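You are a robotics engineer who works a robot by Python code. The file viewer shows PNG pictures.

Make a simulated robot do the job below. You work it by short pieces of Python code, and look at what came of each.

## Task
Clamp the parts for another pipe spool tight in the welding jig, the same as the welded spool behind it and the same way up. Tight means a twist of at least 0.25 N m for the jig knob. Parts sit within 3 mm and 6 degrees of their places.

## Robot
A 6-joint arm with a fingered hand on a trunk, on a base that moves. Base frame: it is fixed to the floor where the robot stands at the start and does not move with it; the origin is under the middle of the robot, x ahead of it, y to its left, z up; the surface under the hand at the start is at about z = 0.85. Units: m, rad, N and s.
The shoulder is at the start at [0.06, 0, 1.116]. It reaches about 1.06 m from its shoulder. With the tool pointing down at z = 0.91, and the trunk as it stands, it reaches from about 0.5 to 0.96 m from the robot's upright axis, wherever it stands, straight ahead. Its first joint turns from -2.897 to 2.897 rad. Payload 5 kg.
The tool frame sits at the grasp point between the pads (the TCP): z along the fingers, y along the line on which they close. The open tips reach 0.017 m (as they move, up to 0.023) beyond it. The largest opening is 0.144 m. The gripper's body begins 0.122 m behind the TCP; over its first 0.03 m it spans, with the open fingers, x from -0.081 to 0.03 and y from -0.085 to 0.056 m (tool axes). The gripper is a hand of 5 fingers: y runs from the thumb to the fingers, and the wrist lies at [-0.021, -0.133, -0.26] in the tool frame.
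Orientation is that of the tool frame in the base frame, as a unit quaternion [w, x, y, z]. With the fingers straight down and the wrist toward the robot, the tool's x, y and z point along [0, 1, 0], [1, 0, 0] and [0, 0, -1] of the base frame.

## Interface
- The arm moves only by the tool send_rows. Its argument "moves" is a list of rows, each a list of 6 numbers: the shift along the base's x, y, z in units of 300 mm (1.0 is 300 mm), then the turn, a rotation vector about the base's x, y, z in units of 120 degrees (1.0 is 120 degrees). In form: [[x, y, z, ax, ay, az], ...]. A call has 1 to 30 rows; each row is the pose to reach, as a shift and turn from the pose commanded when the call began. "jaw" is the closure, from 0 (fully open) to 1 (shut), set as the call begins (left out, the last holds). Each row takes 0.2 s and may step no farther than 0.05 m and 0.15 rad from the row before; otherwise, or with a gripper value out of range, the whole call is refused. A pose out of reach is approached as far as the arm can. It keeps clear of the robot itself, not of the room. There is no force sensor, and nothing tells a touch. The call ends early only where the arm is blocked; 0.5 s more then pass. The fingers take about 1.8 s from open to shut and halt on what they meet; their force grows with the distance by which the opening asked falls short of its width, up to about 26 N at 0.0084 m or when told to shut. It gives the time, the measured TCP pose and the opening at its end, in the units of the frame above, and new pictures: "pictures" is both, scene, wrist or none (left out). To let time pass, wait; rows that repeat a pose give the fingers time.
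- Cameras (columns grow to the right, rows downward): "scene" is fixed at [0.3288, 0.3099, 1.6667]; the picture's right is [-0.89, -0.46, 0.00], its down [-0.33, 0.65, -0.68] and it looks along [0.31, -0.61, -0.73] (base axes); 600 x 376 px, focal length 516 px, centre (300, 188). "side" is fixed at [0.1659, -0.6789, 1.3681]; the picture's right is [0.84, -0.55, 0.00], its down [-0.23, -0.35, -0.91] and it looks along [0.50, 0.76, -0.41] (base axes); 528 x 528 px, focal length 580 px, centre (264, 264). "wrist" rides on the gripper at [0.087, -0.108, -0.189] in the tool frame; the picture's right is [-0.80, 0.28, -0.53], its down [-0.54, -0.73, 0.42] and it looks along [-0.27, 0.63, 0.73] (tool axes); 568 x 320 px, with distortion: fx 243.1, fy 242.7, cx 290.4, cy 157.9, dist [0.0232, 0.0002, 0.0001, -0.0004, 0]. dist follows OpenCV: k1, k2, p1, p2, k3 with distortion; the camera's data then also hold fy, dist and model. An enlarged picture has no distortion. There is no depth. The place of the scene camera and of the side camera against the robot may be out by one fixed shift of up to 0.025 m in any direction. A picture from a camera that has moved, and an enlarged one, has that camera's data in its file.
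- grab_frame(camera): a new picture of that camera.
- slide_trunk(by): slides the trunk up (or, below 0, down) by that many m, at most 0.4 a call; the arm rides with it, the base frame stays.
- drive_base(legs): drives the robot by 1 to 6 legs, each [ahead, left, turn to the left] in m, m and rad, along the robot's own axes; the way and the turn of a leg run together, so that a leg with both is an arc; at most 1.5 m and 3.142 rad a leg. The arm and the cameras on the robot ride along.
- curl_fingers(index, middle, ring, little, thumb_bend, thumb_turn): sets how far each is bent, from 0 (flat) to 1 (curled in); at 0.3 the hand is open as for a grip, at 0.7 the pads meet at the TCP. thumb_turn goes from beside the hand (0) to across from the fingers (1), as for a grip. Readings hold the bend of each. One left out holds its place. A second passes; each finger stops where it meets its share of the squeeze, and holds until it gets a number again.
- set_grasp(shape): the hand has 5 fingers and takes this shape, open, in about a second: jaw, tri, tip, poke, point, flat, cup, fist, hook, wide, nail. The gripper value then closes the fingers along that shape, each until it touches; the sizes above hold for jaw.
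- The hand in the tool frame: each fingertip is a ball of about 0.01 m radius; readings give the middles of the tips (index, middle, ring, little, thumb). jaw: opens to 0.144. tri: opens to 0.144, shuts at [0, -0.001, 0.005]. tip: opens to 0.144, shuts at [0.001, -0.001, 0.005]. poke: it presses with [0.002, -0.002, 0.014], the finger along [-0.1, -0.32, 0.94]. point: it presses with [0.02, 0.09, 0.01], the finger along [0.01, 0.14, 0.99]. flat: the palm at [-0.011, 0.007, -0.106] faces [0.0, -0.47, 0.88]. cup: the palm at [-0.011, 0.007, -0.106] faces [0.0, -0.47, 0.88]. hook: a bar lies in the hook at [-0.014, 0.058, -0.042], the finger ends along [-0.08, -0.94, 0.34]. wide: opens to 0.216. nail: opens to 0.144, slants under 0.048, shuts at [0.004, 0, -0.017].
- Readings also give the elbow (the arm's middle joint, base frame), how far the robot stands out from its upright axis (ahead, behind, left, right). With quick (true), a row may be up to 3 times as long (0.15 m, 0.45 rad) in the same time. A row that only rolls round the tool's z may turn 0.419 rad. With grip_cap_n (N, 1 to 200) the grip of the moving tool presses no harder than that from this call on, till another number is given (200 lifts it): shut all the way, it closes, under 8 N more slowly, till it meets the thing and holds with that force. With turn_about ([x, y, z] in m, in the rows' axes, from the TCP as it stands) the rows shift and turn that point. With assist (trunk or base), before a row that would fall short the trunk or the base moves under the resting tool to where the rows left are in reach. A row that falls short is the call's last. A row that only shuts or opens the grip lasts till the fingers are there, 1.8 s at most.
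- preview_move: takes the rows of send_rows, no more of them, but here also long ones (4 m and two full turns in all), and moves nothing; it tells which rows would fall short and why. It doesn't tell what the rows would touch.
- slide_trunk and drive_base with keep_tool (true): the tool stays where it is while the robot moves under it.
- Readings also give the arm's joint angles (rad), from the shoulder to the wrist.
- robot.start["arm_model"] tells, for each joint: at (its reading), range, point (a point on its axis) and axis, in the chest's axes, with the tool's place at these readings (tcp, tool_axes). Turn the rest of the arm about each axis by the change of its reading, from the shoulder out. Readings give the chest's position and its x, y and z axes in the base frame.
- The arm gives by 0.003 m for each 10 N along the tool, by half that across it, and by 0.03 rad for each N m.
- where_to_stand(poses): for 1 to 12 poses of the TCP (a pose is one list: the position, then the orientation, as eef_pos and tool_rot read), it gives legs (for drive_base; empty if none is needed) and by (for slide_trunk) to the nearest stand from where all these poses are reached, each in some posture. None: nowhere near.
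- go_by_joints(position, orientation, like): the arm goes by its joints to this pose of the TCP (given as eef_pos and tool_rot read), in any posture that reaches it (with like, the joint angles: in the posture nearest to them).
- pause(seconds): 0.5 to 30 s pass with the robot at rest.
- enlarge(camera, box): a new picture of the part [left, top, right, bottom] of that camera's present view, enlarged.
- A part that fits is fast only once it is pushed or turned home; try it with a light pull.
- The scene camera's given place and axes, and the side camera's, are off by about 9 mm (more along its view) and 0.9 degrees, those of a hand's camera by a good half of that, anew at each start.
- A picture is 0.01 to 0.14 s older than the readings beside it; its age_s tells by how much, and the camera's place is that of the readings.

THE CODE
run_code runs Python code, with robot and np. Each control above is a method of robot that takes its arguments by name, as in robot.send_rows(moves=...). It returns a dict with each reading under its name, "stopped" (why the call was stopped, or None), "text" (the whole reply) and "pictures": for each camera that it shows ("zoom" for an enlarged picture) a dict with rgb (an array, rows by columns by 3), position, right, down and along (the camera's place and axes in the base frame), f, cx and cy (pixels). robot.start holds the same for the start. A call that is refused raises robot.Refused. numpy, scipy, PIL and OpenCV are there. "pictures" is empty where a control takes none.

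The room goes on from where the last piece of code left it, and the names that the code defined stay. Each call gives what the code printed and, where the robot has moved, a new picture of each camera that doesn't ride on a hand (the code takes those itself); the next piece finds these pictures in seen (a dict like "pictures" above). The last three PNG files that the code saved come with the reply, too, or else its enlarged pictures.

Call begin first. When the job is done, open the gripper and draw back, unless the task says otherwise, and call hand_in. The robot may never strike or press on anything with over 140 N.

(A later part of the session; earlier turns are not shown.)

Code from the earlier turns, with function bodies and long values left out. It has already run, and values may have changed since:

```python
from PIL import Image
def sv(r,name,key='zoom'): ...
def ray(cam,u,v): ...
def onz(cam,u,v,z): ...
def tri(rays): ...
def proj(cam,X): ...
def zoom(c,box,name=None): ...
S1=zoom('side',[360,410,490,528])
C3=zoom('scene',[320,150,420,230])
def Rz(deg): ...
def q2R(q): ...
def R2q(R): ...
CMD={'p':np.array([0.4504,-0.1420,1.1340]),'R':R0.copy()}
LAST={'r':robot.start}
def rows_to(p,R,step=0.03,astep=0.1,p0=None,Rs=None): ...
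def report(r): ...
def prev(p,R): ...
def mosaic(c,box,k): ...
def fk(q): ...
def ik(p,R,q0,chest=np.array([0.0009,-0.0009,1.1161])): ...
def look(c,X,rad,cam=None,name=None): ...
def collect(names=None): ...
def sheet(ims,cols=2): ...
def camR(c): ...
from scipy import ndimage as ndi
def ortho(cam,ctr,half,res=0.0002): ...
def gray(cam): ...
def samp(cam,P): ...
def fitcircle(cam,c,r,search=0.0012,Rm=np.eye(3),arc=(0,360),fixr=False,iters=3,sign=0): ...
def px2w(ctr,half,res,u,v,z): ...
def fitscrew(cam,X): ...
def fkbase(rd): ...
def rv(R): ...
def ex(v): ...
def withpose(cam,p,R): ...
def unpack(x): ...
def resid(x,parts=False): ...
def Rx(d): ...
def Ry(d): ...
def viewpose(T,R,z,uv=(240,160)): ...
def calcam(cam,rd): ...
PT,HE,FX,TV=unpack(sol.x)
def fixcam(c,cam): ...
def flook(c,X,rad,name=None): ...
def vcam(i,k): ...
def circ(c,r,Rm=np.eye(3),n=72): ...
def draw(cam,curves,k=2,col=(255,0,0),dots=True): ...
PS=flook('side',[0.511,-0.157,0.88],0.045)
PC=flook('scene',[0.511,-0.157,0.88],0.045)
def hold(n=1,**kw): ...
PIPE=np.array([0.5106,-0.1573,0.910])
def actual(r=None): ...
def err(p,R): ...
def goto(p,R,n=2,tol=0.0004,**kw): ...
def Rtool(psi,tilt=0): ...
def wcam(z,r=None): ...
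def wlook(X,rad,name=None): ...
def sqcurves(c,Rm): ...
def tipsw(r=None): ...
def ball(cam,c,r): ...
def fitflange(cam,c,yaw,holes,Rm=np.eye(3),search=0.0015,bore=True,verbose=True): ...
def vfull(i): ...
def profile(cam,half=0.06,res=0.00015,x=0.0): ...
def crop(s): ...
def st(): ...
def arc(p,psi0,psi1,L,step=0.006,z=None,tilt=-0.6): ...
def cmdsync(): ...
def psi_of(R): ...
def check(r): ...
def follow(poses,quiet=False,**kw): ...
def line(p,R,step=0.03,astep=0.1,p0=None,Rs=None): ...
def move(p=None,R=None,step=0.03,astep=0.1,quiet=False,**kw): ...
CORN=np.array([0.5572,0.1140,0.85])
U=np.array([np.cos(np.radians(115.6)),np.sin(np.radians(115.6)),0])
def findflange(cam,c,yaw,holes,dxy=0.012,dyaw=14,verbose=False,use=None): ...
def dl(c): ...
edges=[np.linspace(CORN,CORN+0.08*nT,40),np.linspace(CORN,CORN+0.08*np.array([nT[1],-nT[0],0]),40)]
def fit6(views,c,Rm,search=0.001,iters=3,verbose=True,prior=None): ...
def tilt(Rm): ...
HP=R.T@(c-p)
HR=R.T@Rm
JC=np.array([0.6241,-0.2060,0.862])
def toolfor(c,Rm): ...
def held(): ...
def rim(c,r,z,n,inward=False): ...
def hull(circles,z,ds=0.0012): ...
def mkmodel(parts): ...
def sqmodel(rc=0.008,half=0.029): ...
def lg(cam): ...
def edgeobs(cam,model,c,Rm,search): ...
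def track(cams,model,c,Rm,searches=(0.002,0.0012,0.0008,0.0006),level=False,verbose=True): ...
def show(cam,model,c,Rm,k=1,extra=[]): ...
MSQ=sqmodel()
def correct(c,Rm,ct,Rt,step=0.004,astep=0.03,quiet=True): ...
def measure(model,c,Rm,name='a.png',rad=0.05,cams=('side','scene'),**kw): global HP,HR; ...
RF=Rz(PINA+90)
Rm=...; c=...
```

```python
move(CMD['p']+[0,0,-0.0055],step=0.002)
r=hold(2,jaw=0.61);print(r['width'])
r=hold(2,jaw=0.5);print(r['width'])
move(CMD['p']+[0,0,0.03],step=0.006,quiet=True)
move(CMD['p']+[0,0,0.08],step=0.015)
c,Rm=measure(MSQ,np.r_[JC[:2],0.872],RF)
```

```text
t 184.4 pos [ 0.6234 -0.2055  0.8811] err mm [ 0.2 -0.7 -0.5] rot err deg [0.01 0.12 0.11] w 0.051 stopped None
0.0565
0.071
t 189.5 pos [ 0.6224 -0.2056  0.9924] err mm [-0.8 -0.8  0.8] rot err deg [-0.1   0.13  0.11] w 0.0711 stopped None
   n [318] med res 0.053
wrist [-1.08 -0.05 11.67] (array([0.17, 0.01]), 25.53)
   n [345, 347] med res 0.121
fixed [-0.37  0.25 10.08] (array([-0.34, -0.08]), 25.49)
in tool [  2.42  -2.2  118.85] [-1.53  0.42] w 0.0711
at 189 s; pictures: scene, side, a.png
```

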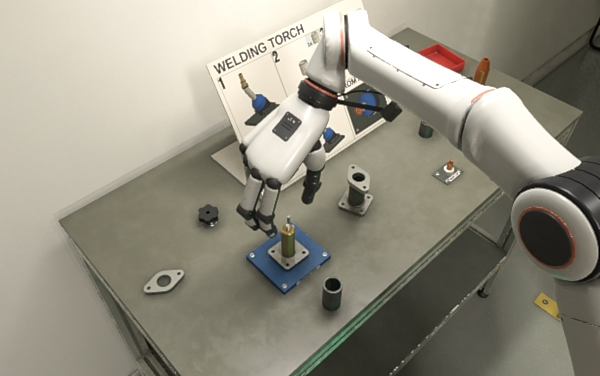

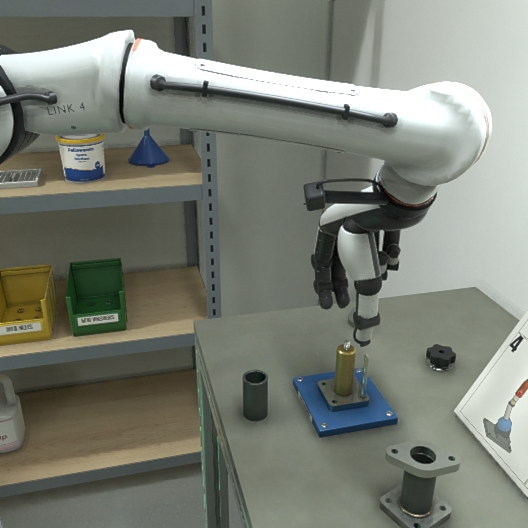

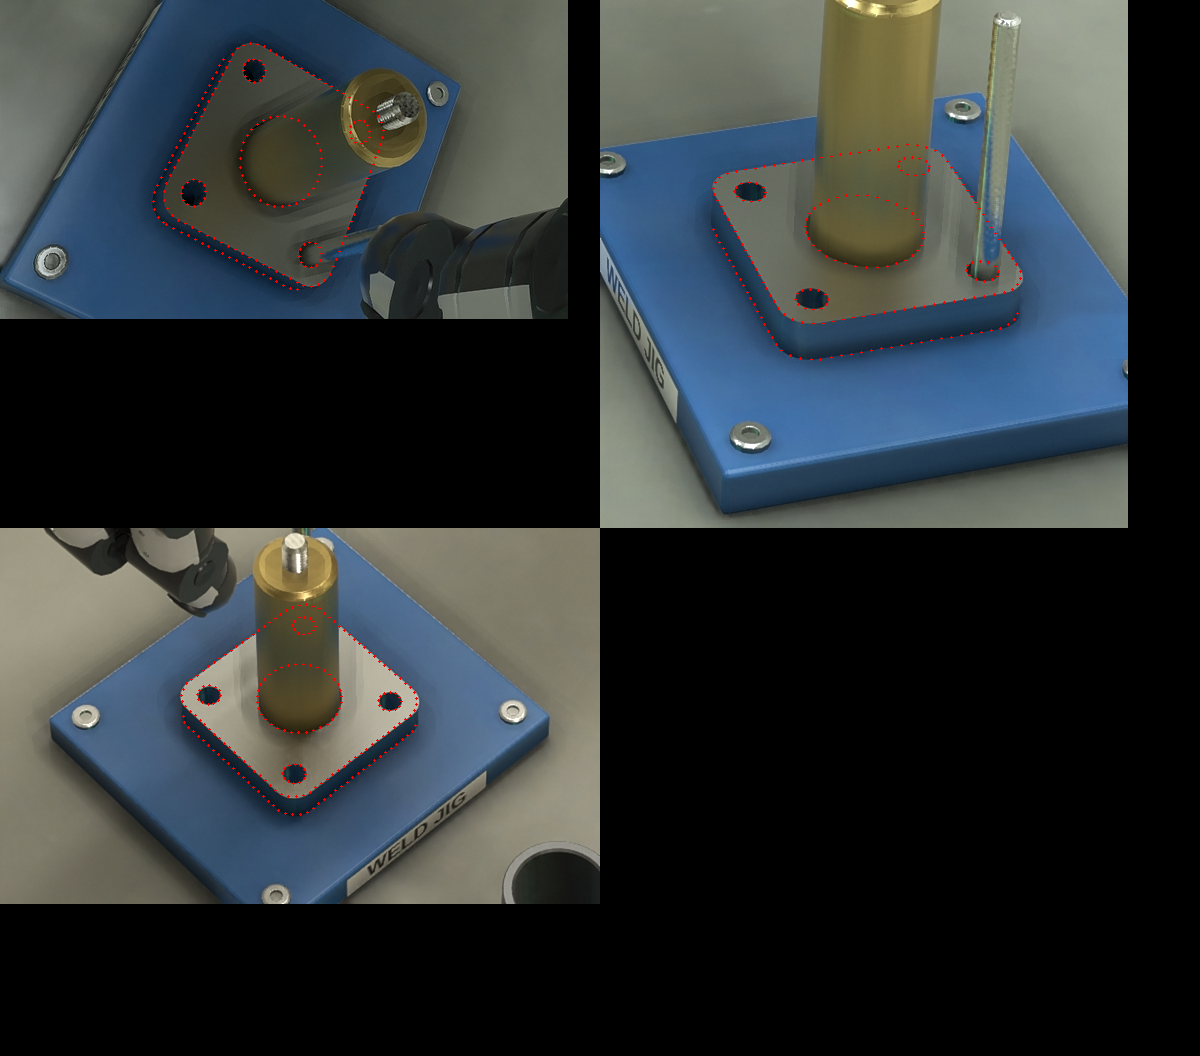

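```python
def ovmodel(R1=0.021,r2=0.009):
    cs=[((0,0),R1),((0.029,0),r2),((-0.029,0),r2)]
    return mkmodel([(hull(cs,0),0),(hull(cs,-0.01),1),(rim([0,0],0.0135,0,70,True),0)]+[(rim((s*0.029,0),0.00363,0,24,True),0) for s in(1,-1)])
for R1,r2 in[(0.021,0.009),(0.0205,0.009),(0.0215,0.009),(0.021,0.0085),(0.022,0.009)]:
    cc,RR=track([vcam(i,'ov') for i in(5,6,8,9)],ovmodel(R1,r2),PT['ov0'],Rz(59.8));print(R1,r2,cc,tilt(RR))
MOV=ovmodel()
move([0.56,-0.16,1.0],Rtool(60))
st_,e=tri([ray(fixcam('side',S1),256,231),ray(fixcam('scene',C3),247,127)]);h_,e=tri([ray(fixcam('side',S1),140,215),ray(fixcam('scene',C3),274,175)])
ya=np.degrees(np.arctan2(*(h_-st_)[1::-1]));print(st_,ya)
a=flook('side',st_-[0,0,0.035],0.06);b=fixcam('scene',C3)
ct,Rt=track([fixcam('side',S1),b],MOV,st_,Rz(ya),level=True);print('spool top',ct,tilt(Rt))
cb,Rb=track([fixcam('side',S1),b],MSQ,ct-[0,0,0.07],Rt,level=True);print('spool base',cb,tilt(Rb))
ex_=[circ(ct-[0,0,0.01],0.0167,n=36),circ(cb,0.0167,n=36)]
o=zoom('scene',[400,90,500,200])
Image.fromarray(sheet([show(a,MOV,ct,Rt,1,ex_),show(b,MSQ,cb,Rb,1,ex_),o['rgb']])).save('a.png')
```

```text
n [285, 214, 279, 297] med res 0.163
0.021 0.009 [ 0.798  -0.0514  0.86  ] (array([-6.5 ,  4.37]), 59.49)
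   n [241, 175, 227, 227] med res 0.173
0.0205 0.009 [ 0.798  -0.0513  0.8598] (array([-10.67,   6.7 ]), 59.5)
   n [317, 282, 314, 306] med res 0.157
0.0215 0.009 [ 0.7981 -0.0514  0.8601] (array([-3.1 ,  2.37]), 59.53)
   n [282, 163, 250, 266] med res 0.142
0.021 0.0085 [ 0.7972 -0.0508  0.8622] (array([-7.31,  3.71]), 59.91)
   n [340, 286, 339, 339] med res 0.095
0.022 0.009 [ 0.798  -0.0514  0.8603] (array([-0.36,  0.32]), 59.77)
t 190.7 pos [ 0.5594 -0.1615  0.9996] err mm [-0.6 -1.5 -0.4] rot err deg [0.06 0.22 0.09] w 0.0711 stopped None
[ 0.5664 -0.3941  0.9302] 135.45937413786226
   n [296, 136] med res 0.153
spool top [ 0.5666 -0.3939  0.9301] (array([-1.72, -1.71]), 136.0)
   n [236, 276] med res 0.134
spool base [ 0.5665 -0.3938  0.86  ] (array([ 0.17, -0.  ]), 136.07)
at 191 s; pictures: scene, side, a.png
```

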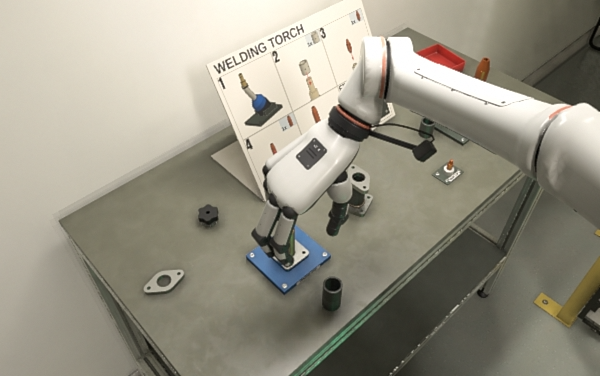

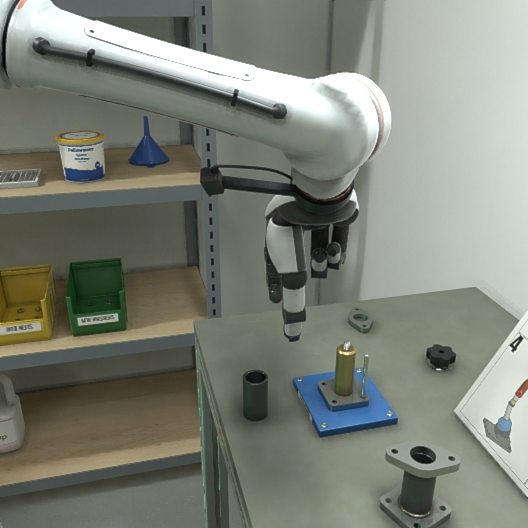

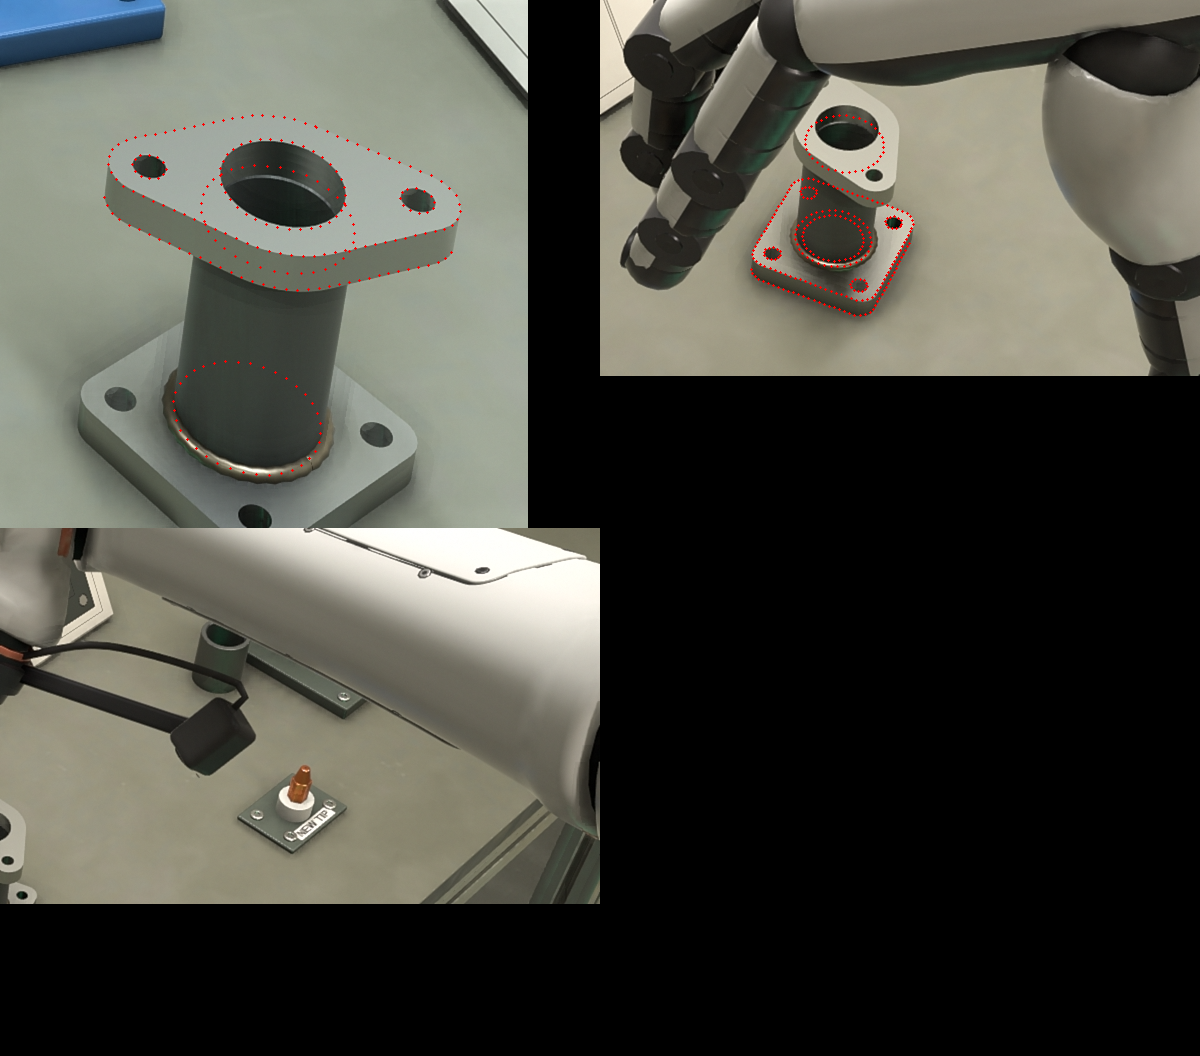

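```python
MOV=ovmodel(0.022,0.009)
RO=0.0167
def pipepts(cam,c,Rm):
    v=Rm.T@(cam['position']-c);a=np.arctan2(v[1],v[0]);b=np.arccos(RO/np.hypot(v[0],v[1]))
    X=[];T=[]
    for sgn in(1,-1):
        for z in np.arange(-0.058,-0.0015,0.001): X.append([RO*np.cos(a+sgn*b),RO*np.sin(a+sgn*b),z]);T.append([0,0,1])
    for th in np.linspace(a-b,a+b,40): X.append([(RO-.0002)*np.cos(th),(RO-.0002)*np.sin(th),-0.0598]);T.append([-np.sin(th),np.cos(th),0])
    for th in np.linspace(a+b,a+2*np.pi-b,40): X.append([(RO-.0003)*np.cos(th),(RO-.0003)*np.sin(th),-0.0001]);T.append([-np.sin(th),np.cos(th),0])
    for th in np.linspace(a-b,a+b,30): X.append([0.0139*np.cos(th),0.0139*np.sin(th),0]);T.append([-np.sin(th),np.cos(th),0])
    return np.array(X),np.array(T,float)
def edgeobs(cam,model,c,Rm,search):
    if isinstance(model,str):
        X,T=pipepts(cam,c,Rm);Xw=c+X@Rm.T;Tw=T@Rm.T;vis=np.ones(len(X),bool)
    else:
        X,N,kind=model;Xw=c+X@Rm.T;Nw=N@Rm.T;v=cam['position']-Xw
        vis=(kind==0)|((Nw*v).sum(1)>0.15*np.linalg.norm(v,axis=1));Tw=np.cross(Rm[:,2],Nw)
    uv=proj(cam,Xw);t=proj(cam,Xw+1e-4*Tw)-uv;t/=np.linalg.norm(t,axis=1)[:,None];n=np.c_[t[:,1],-t[:,0]]
    sc=((Xw-cam['position'])@cam['along']).mean()/cam['f'];s=np.arange(-search/sc,search/sc+.01,0.25)
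    Q=uv[:,None,:]+n[:,None,:]*s[None,:,None];gx,gy=lg(cam)
    f=lambda A:np.stack([ndi.map_coordinates(A[...,k],[Q[...,1],Q[...,0]],order=1) for k in range(3)],-1)
    GX,GY=f(gx),f(gy);gn=np.linalg.norm(GX*n[:,None,0,None]+GY*n[:,None,1,None],axis=2);gt=np.linalg.norm(GX*t[:,None,0,None]+GY*t[:,None,1,None],axis=2)
    k=(gn-gt).argmax(1);i=np.arange(len(k));ok=vis&(gn[i,k]>0.035)&(gt[i,k]<0.35*gn[i,k])&(k>0)&(k<len(s)-1)
    return X[ok],Q[i,k][ok],n[ok],sc
def show(cam,model,c,Rm,k=1,extra=[]):
    if isinstance(model,str): return draw(cam,[(c+pipepts(cam,c,Rm)[0]@Rm.T)[::2]]+extra,k)
    X,N,kind=model;Xw=c+X@Rm.T;vis=(kind==0)|(((N@Rm.T)*(cam['position']-Xw)).sum(1)>0)
    return draw(cam,[Xw[vis][::2]]+extra,k)
def measure(model,c,Rm,name='a.png',rad=0.05,cams=('side','scene'),dz=0.01,ref=None,**kw):
    c=np.array(c,float);ref=JC if ref is None else ref
    w=wlook(c-[0,0,dz-0.01],rad);fx=[flook(k,c-[0,0,dz],0.06) for k in cams]
    cw,Rw=track([w],model,c,Rm,**kw);print('wrist',np.round((cw-ref)*1000,2),tilt(Rw))
    cf,Rf=track(fx,model,c,Rm,**kw);print('fixed',np.round((cf-ref)*1000,2),tilt(Rf))
    Image.fromarray(sheet([show(w,model,cw,Rw)]+[show(v,model,cf,Rf) for v in fx])).save(name)
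    global HP,HR,MW,MF
    MW=(cw,Rw,w);MF=(cf,Rf,fx)
    p,R=actual();HP=R.T@(cw-p);HR=R.T@Rw;print('in tool',np.round(HP*1000,2),np.round(np.degrees(HR[:2,2]),2),'w',LAST['r']['width'])
    return 0.3*cw+0.7*cf,ex(0.5*rv(Rw@Rf.T))@Rf
print(track([PS,PC],'pipe',PIPE,np.eye(3)))
RG=Rtool(60,-1.0);yt=RG[:,1]
hold(1,jaw=0.58)
P=PIPE-0.0012*yt
move([*P[:2],0.975],RG,step=0.02);move([*P[:2],0.94],RG,step=0.01)
c,Rm=measure('pipe',PIPE,np.eye(3),dz=0.025,ref=PIPE)
```

```text
n [220, 217] med res 0.097
(array([ 0.5106, -0.1571,  0.9101]), array([[ 1.    ,  0.0001,  0.0005],
       [-0.0001,  1.    ,  0.002 ],
       [-0.0005, -0.002 ,  1.    ]]))
t 192.6 pos [ 0.509  -0.1585  0.9748] err mm [-1.  -0.2 -0.2] rot err deg [ 0.15 -0.13  0.09] w 0.0596 stopped None
t 194.0 pos [ 0.5099 -0.1582  0.9413] err mm [-0.1  0.1  1.3] rot err deg [0.07 0.01 0.09] w 0.0596 stopped None
   n [117] med res 0.079
wrist [-0.77 -0.18  2.91] (array([ 0.46, -0.12]), 46.76)
   n [178, 194] med res 0.105
fixed [0.02 0.1  0.05] (array([ 0.12, -0.07]), -0.01)
in tool [ 0.28 -0.06 27.87] [-0.23  1.17] w 0.0596
at 194 s; pictures: scene, side, a.png
```

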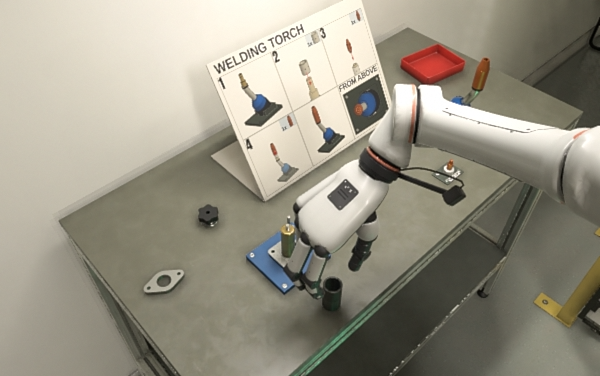

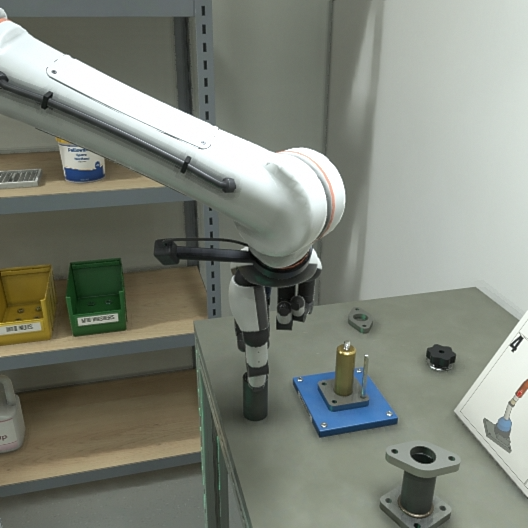

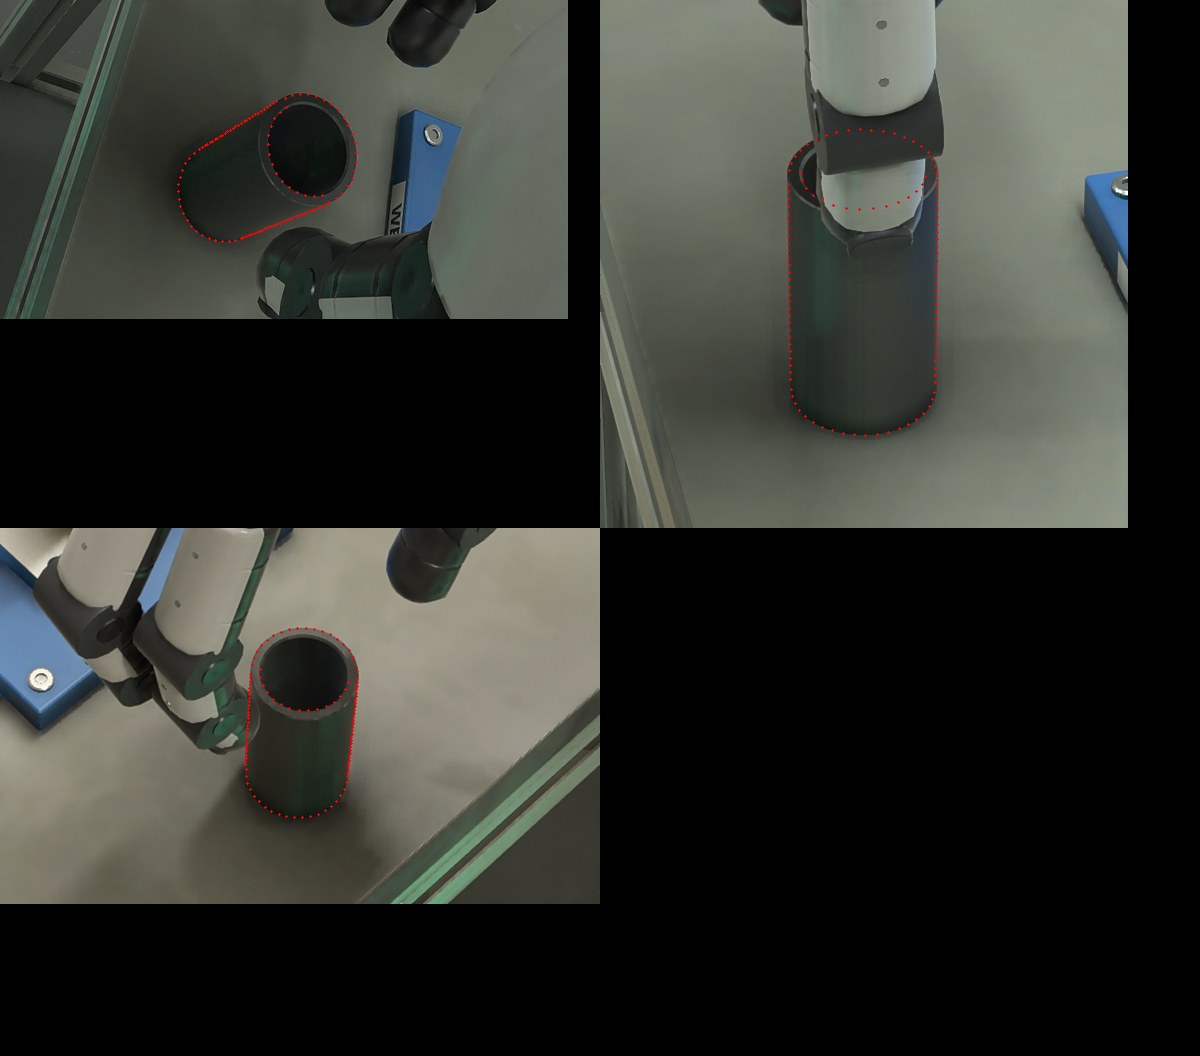

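```python
def axisR(R):
    n=R[:,2];a=np.cross([0,0,1],n);s=np.linalg.norm(a);return ex(a/s*np.arcsin(s)) if s>1e-9 else np.eye(3)
move([*P[:2],0.902],RG,step=0.006)
r=hold(1,jaw=0.72);print(r['width'])
r=hold(2,jaw=0.9,grip_cap_n=13);report(r);print(r['fingertips'])
move(CMD['p']+[0,0,0.01],step=0.0025)
c,Rm=measure('pipe',PIPE+[0,0,0.01],np.eye(3),dz=0.025,ref=PIPE)
```

```text
t 195.7 pos [ 0.5101 -0.1588  0.9024] err mm [ 0.1 -0.5  0.4] rot err deg [0.1  0.12 0.09] w 0.0596 stopped None
0.0385
t 198.3 pos [ 0.5102 -0.1588  0.9026] err mm [ 0.2 -0.5  0.6] rot err deg [0.07 0.01 0.09] w 0.0266 stopped None
[[0.0123, 0.0228, 0.0051], [-0.0135, 0.0236, 0.0061], [-0.0353, -0.0093, -0.0882], [-0.052, -0.0087, -0.0961], [0.0007, -0.0226, 0.0039]]
t 199.6 pos [ 0.5107 -0.1596  0.9125] err mm [ 0.7 -1.3  0.5] rot err deg [0.07 0.01 0.09] w 0.0261 stopped None
   n [156] med res 0.083
wrist [ 0.19  0.06 11.58] (array([-0.07,  1.07]), 10.31)
   n [166, 147] med res 0.088
fixed [1.03 0.68 9.34] (array([-0.21,  0.67]), 0.05)
in tool [ 0.41  1.33 -8.97] [0.84 1.93] w 0.0261
at 200 s; pictures: scene, side, a.png
```

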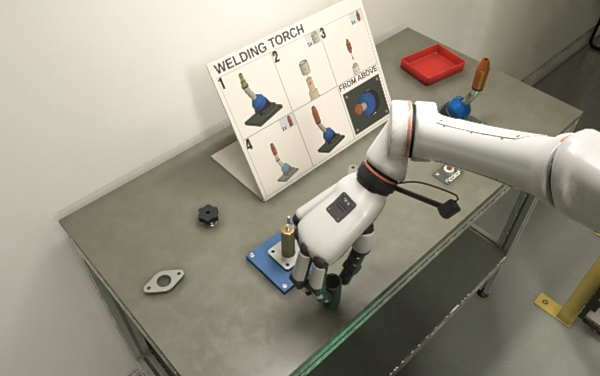

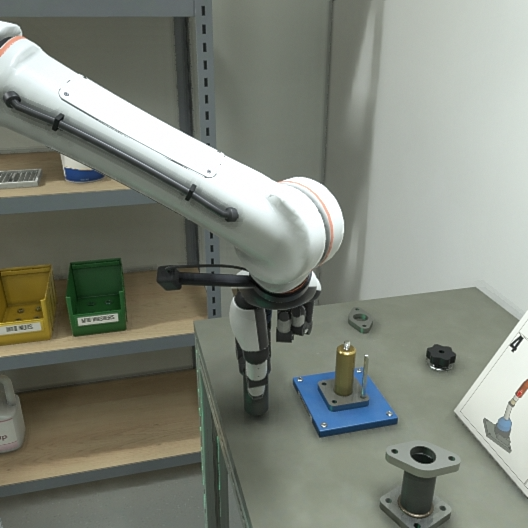

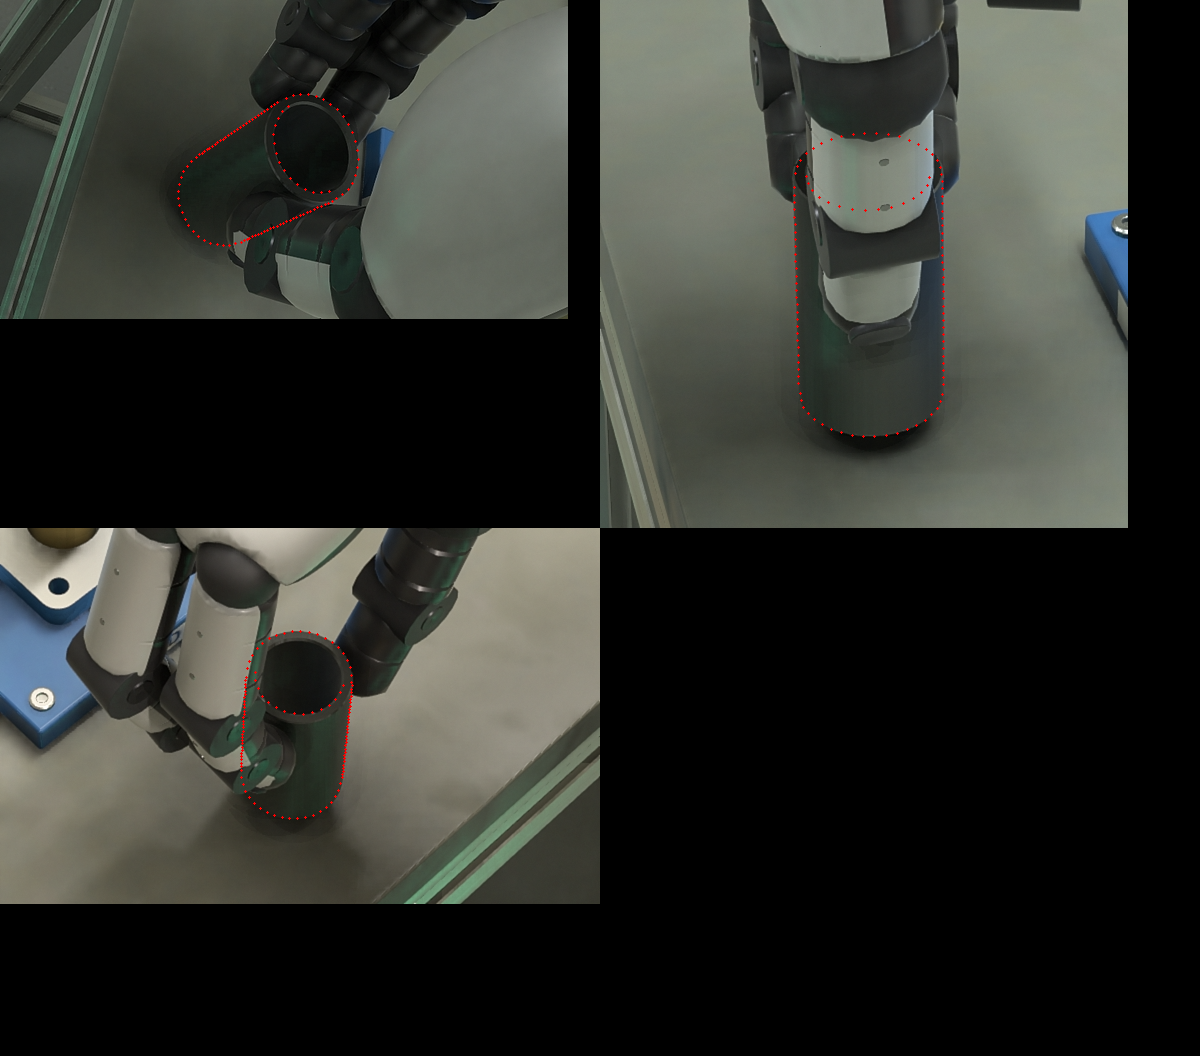

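```python
c,Rm=MF[0],axisR(MF[1])
move(CMD['p']+[0,0,0.12],step=0.015,quiet=True);c=c+[0,0,0.12]
correct(c,Rm,[*JC[:2],1.035],np.eye(3),step=0.015)
move(CMD['p']+[0,0,-0.018],step=0.006)
measure('pipe',[*JC[:2],1.017],np.eye(3),dz=0.04,searches=(0.003,0.002,0.001,0.0006));c,Rm=MF[0],axisR(MF[1])
```

```text
t 205.2 pos [ 0.6226 -0.2082  1.0111] err mm [ 0.2 -0.6  1.4] rot err deg [-0.23  0.3   0.1 ] w 0.0269 stopped None
   n [48] med res 0.141
wrist [-22.34  -9.84 187.61] (array([-3.32, -1.26]), 37.16)
   n [142, 167] med res 0.09
fixed [ -0.83  -0.79 156.05] (array([-0.7 , -0.31]), 0.15)
in tool [ 14.26 -16.56 -38.87] [ 2.89 -1.61] w 0.0269
at 205 s; pictures: scene, side, a.png
```

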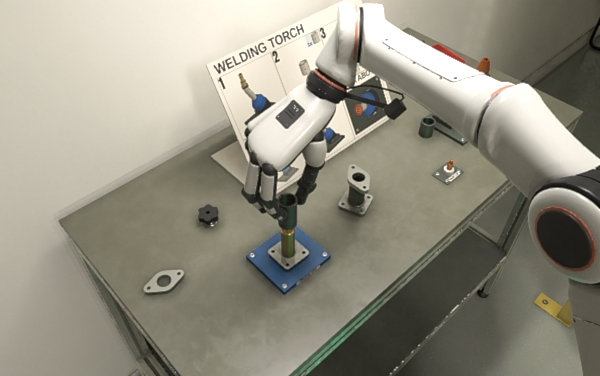

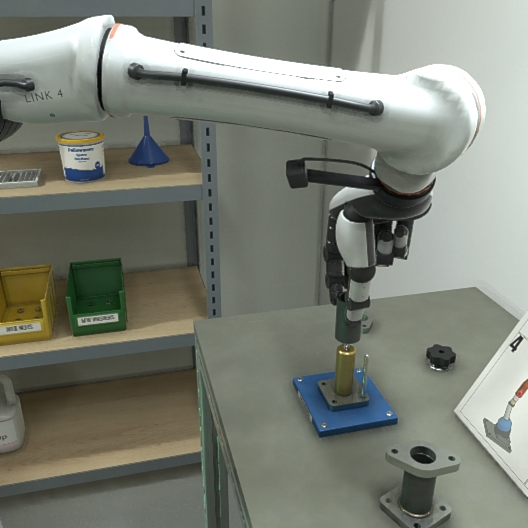

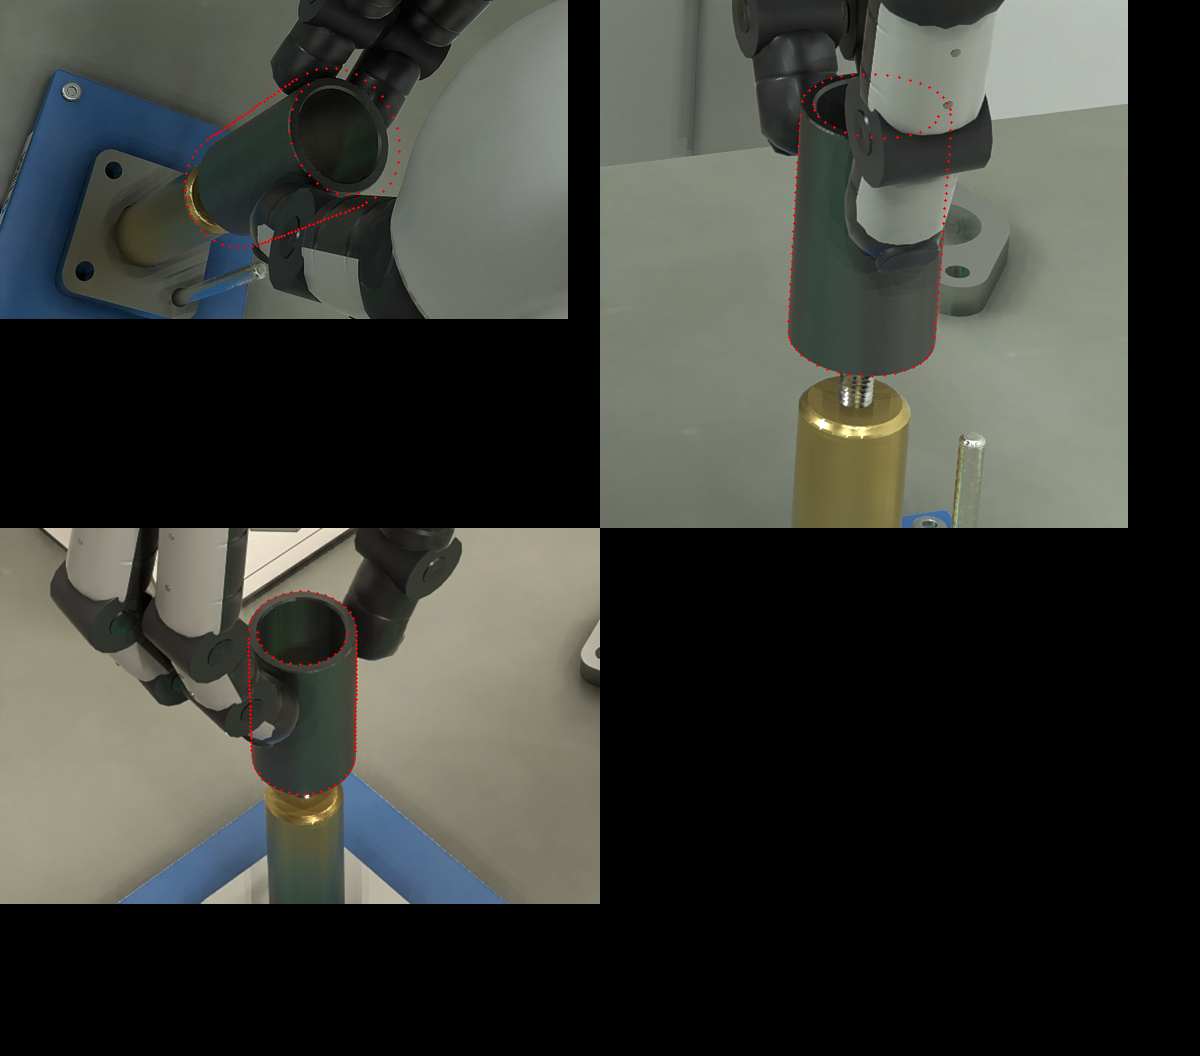

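```python
def mpipe(z,name='a.png'):
    c=np.r_[JC[:2],z];fx=[flook(k,c-[0,0,0.035],0.06) for k in('side','scene')]
    cf,Rf=track(fx,'pipe',c,np.eye(3),searches=(0.003,0.002,0.001,0.0006),verbose=False);Rf=axisR(Rf)
    print('top',np.round((cf-JC)*1000,2),'bottom',np.round((cf-0.06*Rf[:,2]-JC)*1000,2),tilt(Rf)[0],'top-TCP',round((cf-actual()[0])[2]*1000,1),'w',LAST['r']['width'])
    Image.fromarray(sheet([show(v,'pipe',cf,Rf) for v in fx])).save(name);return cf,Rf
correct(c,Rm,[*JC[:2],1.004],np.eye(3),step=0.003,quiet=False);c,Rm=mpipe(1.004)
b=c-0.06*Rm[:,2]
if np.abs((b-JC)[:2]).max()<0.0012:
    correct(c,Rm,[*JC[:2],0.995],np.eye(3),step=0.0015,quiet=False);c,Rm=mpipe(0.995)
```

```text
t 206.5 pos [ 0.6233 -0.2082  0.9963] err mm [ 0.1 -1.3  0.7] rot err deg [-0.14  0.13  0.11] w 0.027 stopped None
top [  0.65   0.28 142.16] bottom [ 0.93  0.26 82.16] [-0.26  0.01] top-TCP 7.3 w 0.027
t 208.2 pos [ 0.6212 -0.2065  0.9864] err mm [-1.3  0.7 -0.1] rot err deg [-0.04 -0.17  0.22] w 0.0269 stopped None
top [ -1.19   0.63 132.21] bottom [-0.28  0.45 72.22] [-0.86  0.16] top-TCP 7.9 w 0.0269
at 208 s; pictures: scene, side, a.png
```

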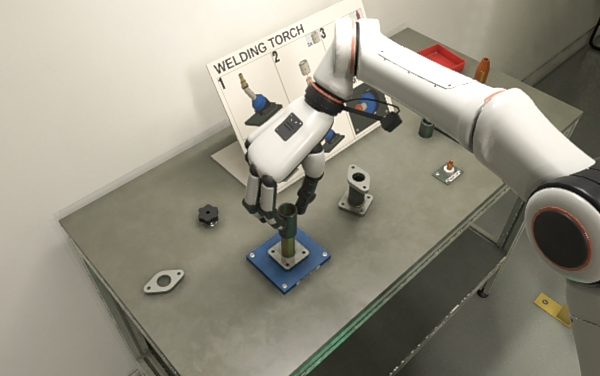

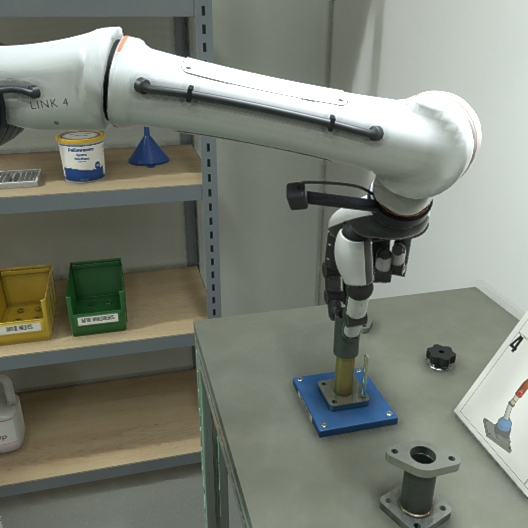

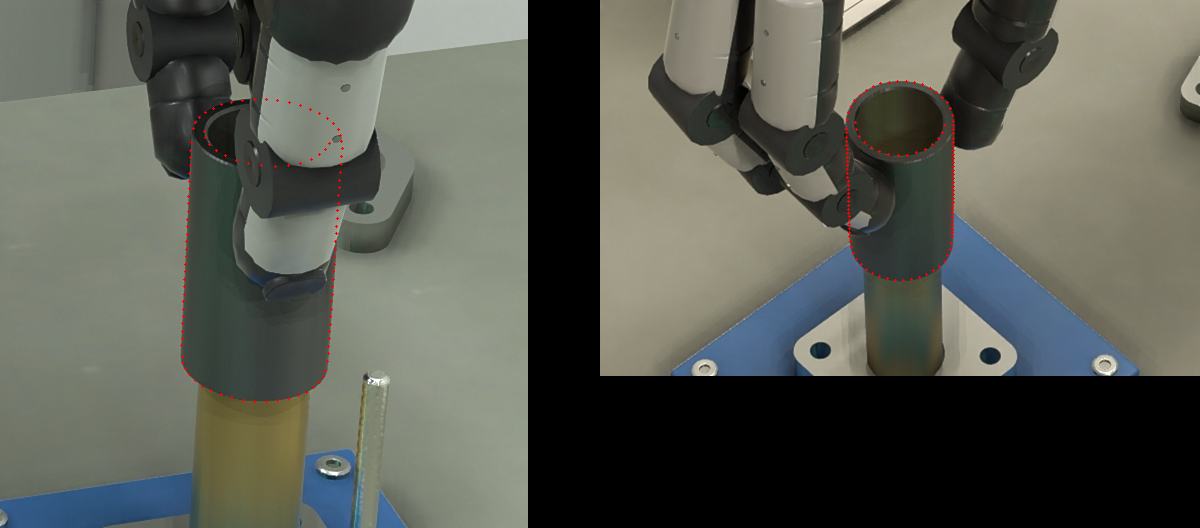

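```python
for z in [0.98,0.962,0.945,0.9335]:
    cc=c.copy();cc[:2]=JC[:2]+0.6*(c-JC)[:2]
    correct(cc,ex(0.5*rv(Rm)),[*JC[:2],z],np.eye(3),step=0.003,quiet=False);c,Rm=mpipe(z)
    if abs(c[2]-z)>0.0028: print('check!');break
```

```text
t 209.5 pos [ 0.6245 -0.2086  0.9732] err mm [ 1.3 -1.1  0.9] rot err deg [0.09 0.18 0.22] w 0.0269 stopped None
top [ -0.11  -0.15 117.99] bottom [-0.05  0.08 57.99] [-0.06 -0.22] top-TCP 7.4 w 0.0269
t 211.0 pos [ 0.6235 -0.208   0.9531] err mm [ 0.3 -0.5 -1.2] rot err deg [0.2  0.15 0.22] w 0.0264 stopped None
top [ 0.61  0.54 99.53] bottom [-0.34  0.53 39.54] [0.91 0.01] top-TCP 7.9 w 0.0264
t 212.5 pos [ 0.6242 -0.2075  0.9381] err mm [1.3 0.3 0.4] rot err deg [0.07 0.16 0.22] w 0.0264 stopped None
top [ 0.42  0.49 83.66] bottom [-0.41  0.43 23.67] [0.79 0.06] top-TCP 7.6 w 0.0264
t 213.7 pos [ 0.6231 -0.2084  0.9259] err mm [ 0.4 -0.3  0.3] rot err deg [0.01 0.44 0.22] w 0.0264 stopped None
top [-0.15 -0.55 71.21] bottom [-0.6  -0.39 11.21] [ 0.43 -0.15] top-TCP 7.2 w 0.0264
at 214 s; pictures: scene, side, a.png
```

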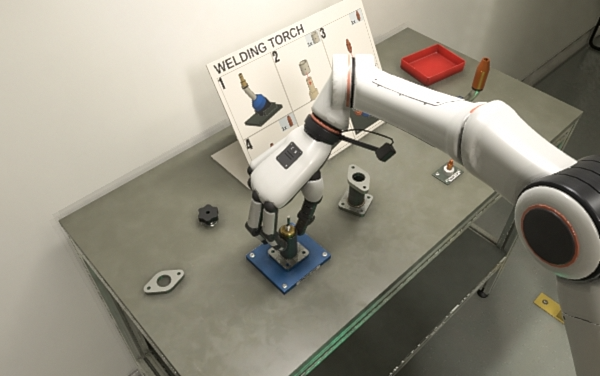

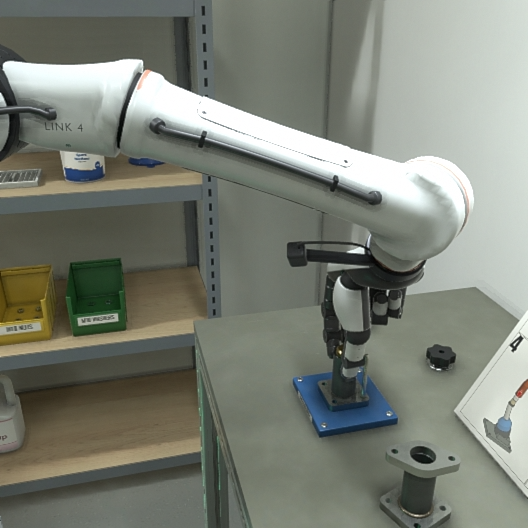

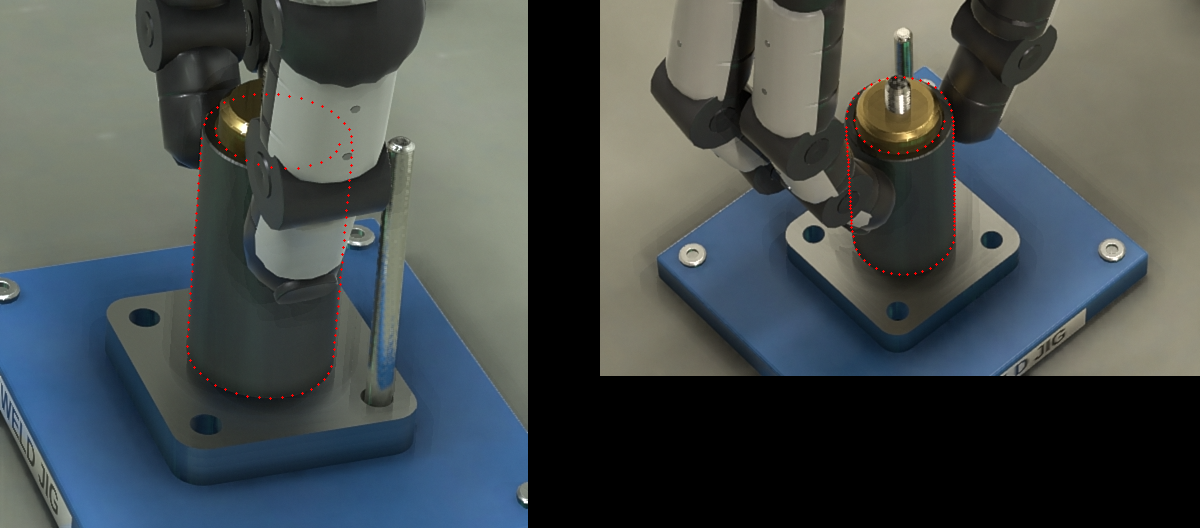

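```python
move(CMD['p']+[0,0,-0.0012],quiet=True)
r=hold(2,jaw=0.74);r=hold(1,jaw=0.58);print(r['width'])
move(CMD['p']+[0,0,0.075],step=0.012)
c,Rm=mpipe(0.932,'b.png')
OV=PT['ov0'].copy();OVY=59.8
RG=Rtool(OVY-90,-1.0)
move([0.70,-0.12,1.01],Rtool(30,-1),astep=0.12);P=OV-0.001*RG[:,1]
move([*P[:2],0.96],RG,astep=0.12);move([*P[:2],0.895],RG,step=0.012)
c,Rm=measure(MOV,OV,Rz(OVY),ref=OV,cams=('side',),level=True)
```

```text
0.0586
t 218.6 pos [ 0.6238 -0.2086  1.    ] err mm [ 1.1 -0.5  0.6] rot err deg [-0.13  0.36  0.22] w 0.0589 stopped None
top [-0.25 -0.39 70.02] bottom [-0.36 -0.41 10.02] [0.11 0.02] top-TCP -67.5 w 0.0589
t 220.2 pos [ 0.6994 -0.1219  1.011 ] err mm [-0.6 -1.9  1. ] rot err deg [0.34 0.25 0.1 ] w 0.059 stopped None
t 222.6 pos [ 0.7966 -0.0526  0.9614] err mm [-0.6 -1.6  1.4] rot err deg [ 0.21 -0.23  0.2 ] w 0.059 stopped None
t 224.3 pos [ 0.7971 -0.0512  0.8955] err mm [-0.1 -0.2  0.5] rot err deg [ 0.31 -0.17  0.05] w 0.059 stopped None
   n [308] med res 0.054
wrist [-0.73  0.1   1.04] (array([-0., -0.]), 59.79)
   n [336] med res 0.055
fixed [-1.   -1.03  0.73] (array([0., 0.]), 59.86)
in tool [-0.99  0.16 33.74] [0.21 0.91] w 0.059
at 224 s; pictures: scene, side, b.png, a.png
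```

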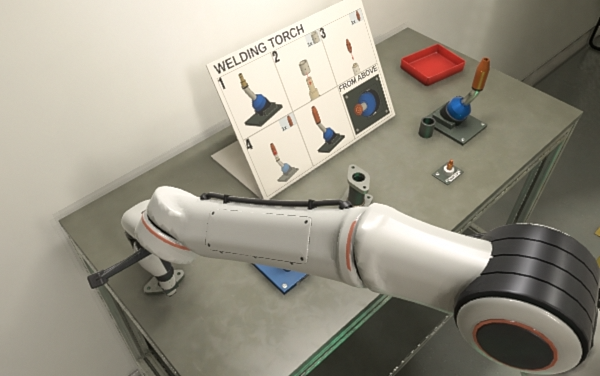

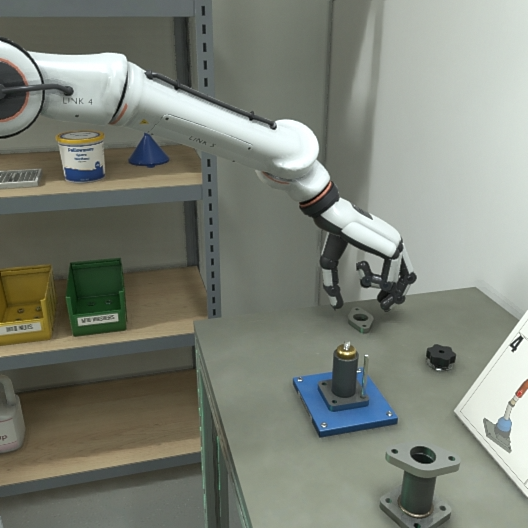

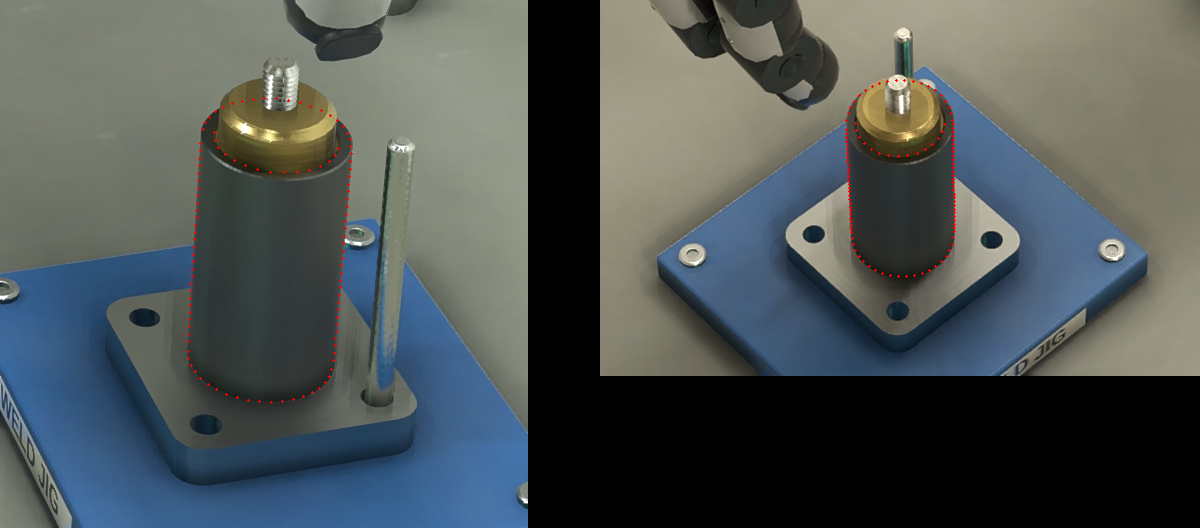

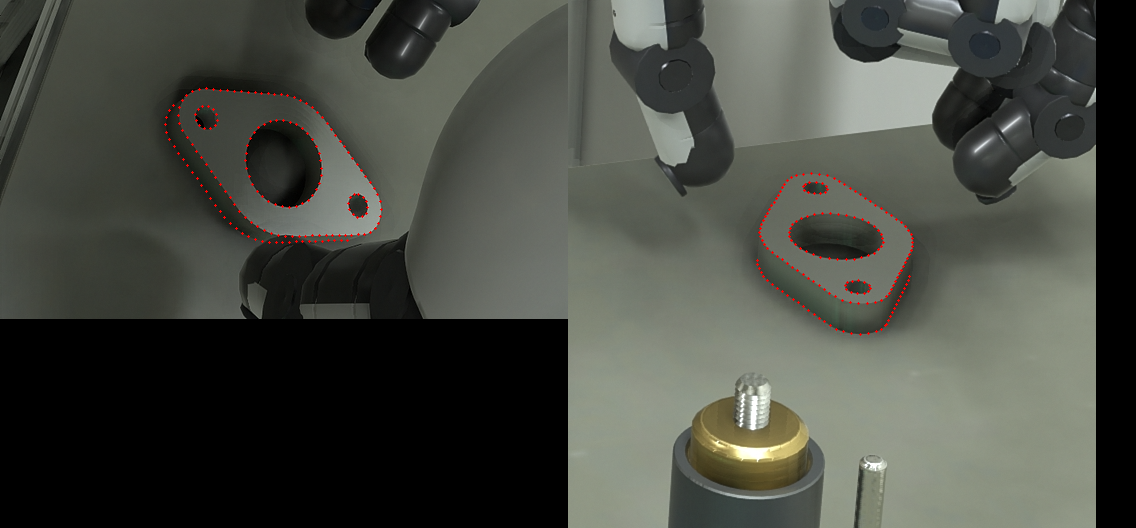

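```python
def ovpose(guess,yaw,name='a.png',dyaw=25):
    g=np.r_[guess[:2],0.8602];w=wlook(g,0.052)
    c1,y1=findflange(w,g,yaw,[0,2],dxy=0.01,dyaw=dyaw)
    Image.fromarray(show(w,MOV,c1,Rz(y1),2,edges)).save(name)
    p,R=actual();print('oval',c1[:2],round(y1,1),'d,l',dl(c1),'in tool',np.round(R.T@(c1-p)*1000,1),'rel yaw',round(y1-90-psi_of(R),1),'z',round(p[2],4),'w',LAST['r']['width']);return c1,y1
move([*P[:2],0.878],step=0.005,quiet=True);c,y=ovpose(OV,OVY);assert np.linalg.norm(c-OV)<0.002
move([*P[:2],0.8683],step=0.003)
r=hold(2,jaw=0.722,grip_cap_n=2.5);print(r['width'])
E=CORN-0.05*U;P0_=CMD['p'].copy()
for f,ps in[(0.2,-27),(0.45,-20),(0.7,-8)]:
    T=P0_+(E-P0_)*f;T[2]=0.8683
    follow(line(T,Rtool(ps,-1.0),step=0.006));c,y=ovpose(T,ps+90)
    if actual()[0][2]>0.8705 or np.linalg.norm((c-T)[:2])>0.006: print('check!');break
```

```text
oval [ 0.7974 -0.052 ] 59.9 d,l (253.4, 144.9) in tool [-1.1  1.  17.9] rel yaw 0.1 z 0.8781 w 0.059
t 226.7 pos [ 0.7972 -0.0508  0.869 ] err mm [-0.   0.2  0.7] rot err deg [ 0.25 -0.07  0.05] w 0.059 stopped None
0.0411
t 230.6 pos [ 0.7536 -0.0262  0.8682] err mm [ 0.   0.8 -0.1] rot err deg [ 0.05  0.24 -0.07] w 0.0407 stopped None
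oval [ 0.7548 -0.026 ] 59.8 d,l (211.7, 117.7) in tool [0.2 1.2 7.7] rel yaw -3.2 z 0.8679 w 0.0407
t 233.1 pos [0.6978 0.0027 0.8688] err mm [-1.1 -0.3  0.5] rot err deg [ 0.21 -0.27  0.05] w 0.0404 stopped None
oval [0.7005 0.0021] 66.8 d,l (162.8, 80.9) in tool [-1.1  1.9  8.5] rel yaw -3.2 z 0.8687 w 0.0404
t 235.8 pos [0.6443 0.0317 0.8687] err mm [-0.  -1.2  0.4] rot err deg [-0.18 -0.04 -0.03] w 0.0402 stopped None
oval [0.646  0.0314] 79.1 d,l (112.9, 44.4) in tool [-2.   1.5  8.9] rel yaw -2.9 z 0.8691 w 0.0402
at 236 s; pictures: scene, side, a.png
```

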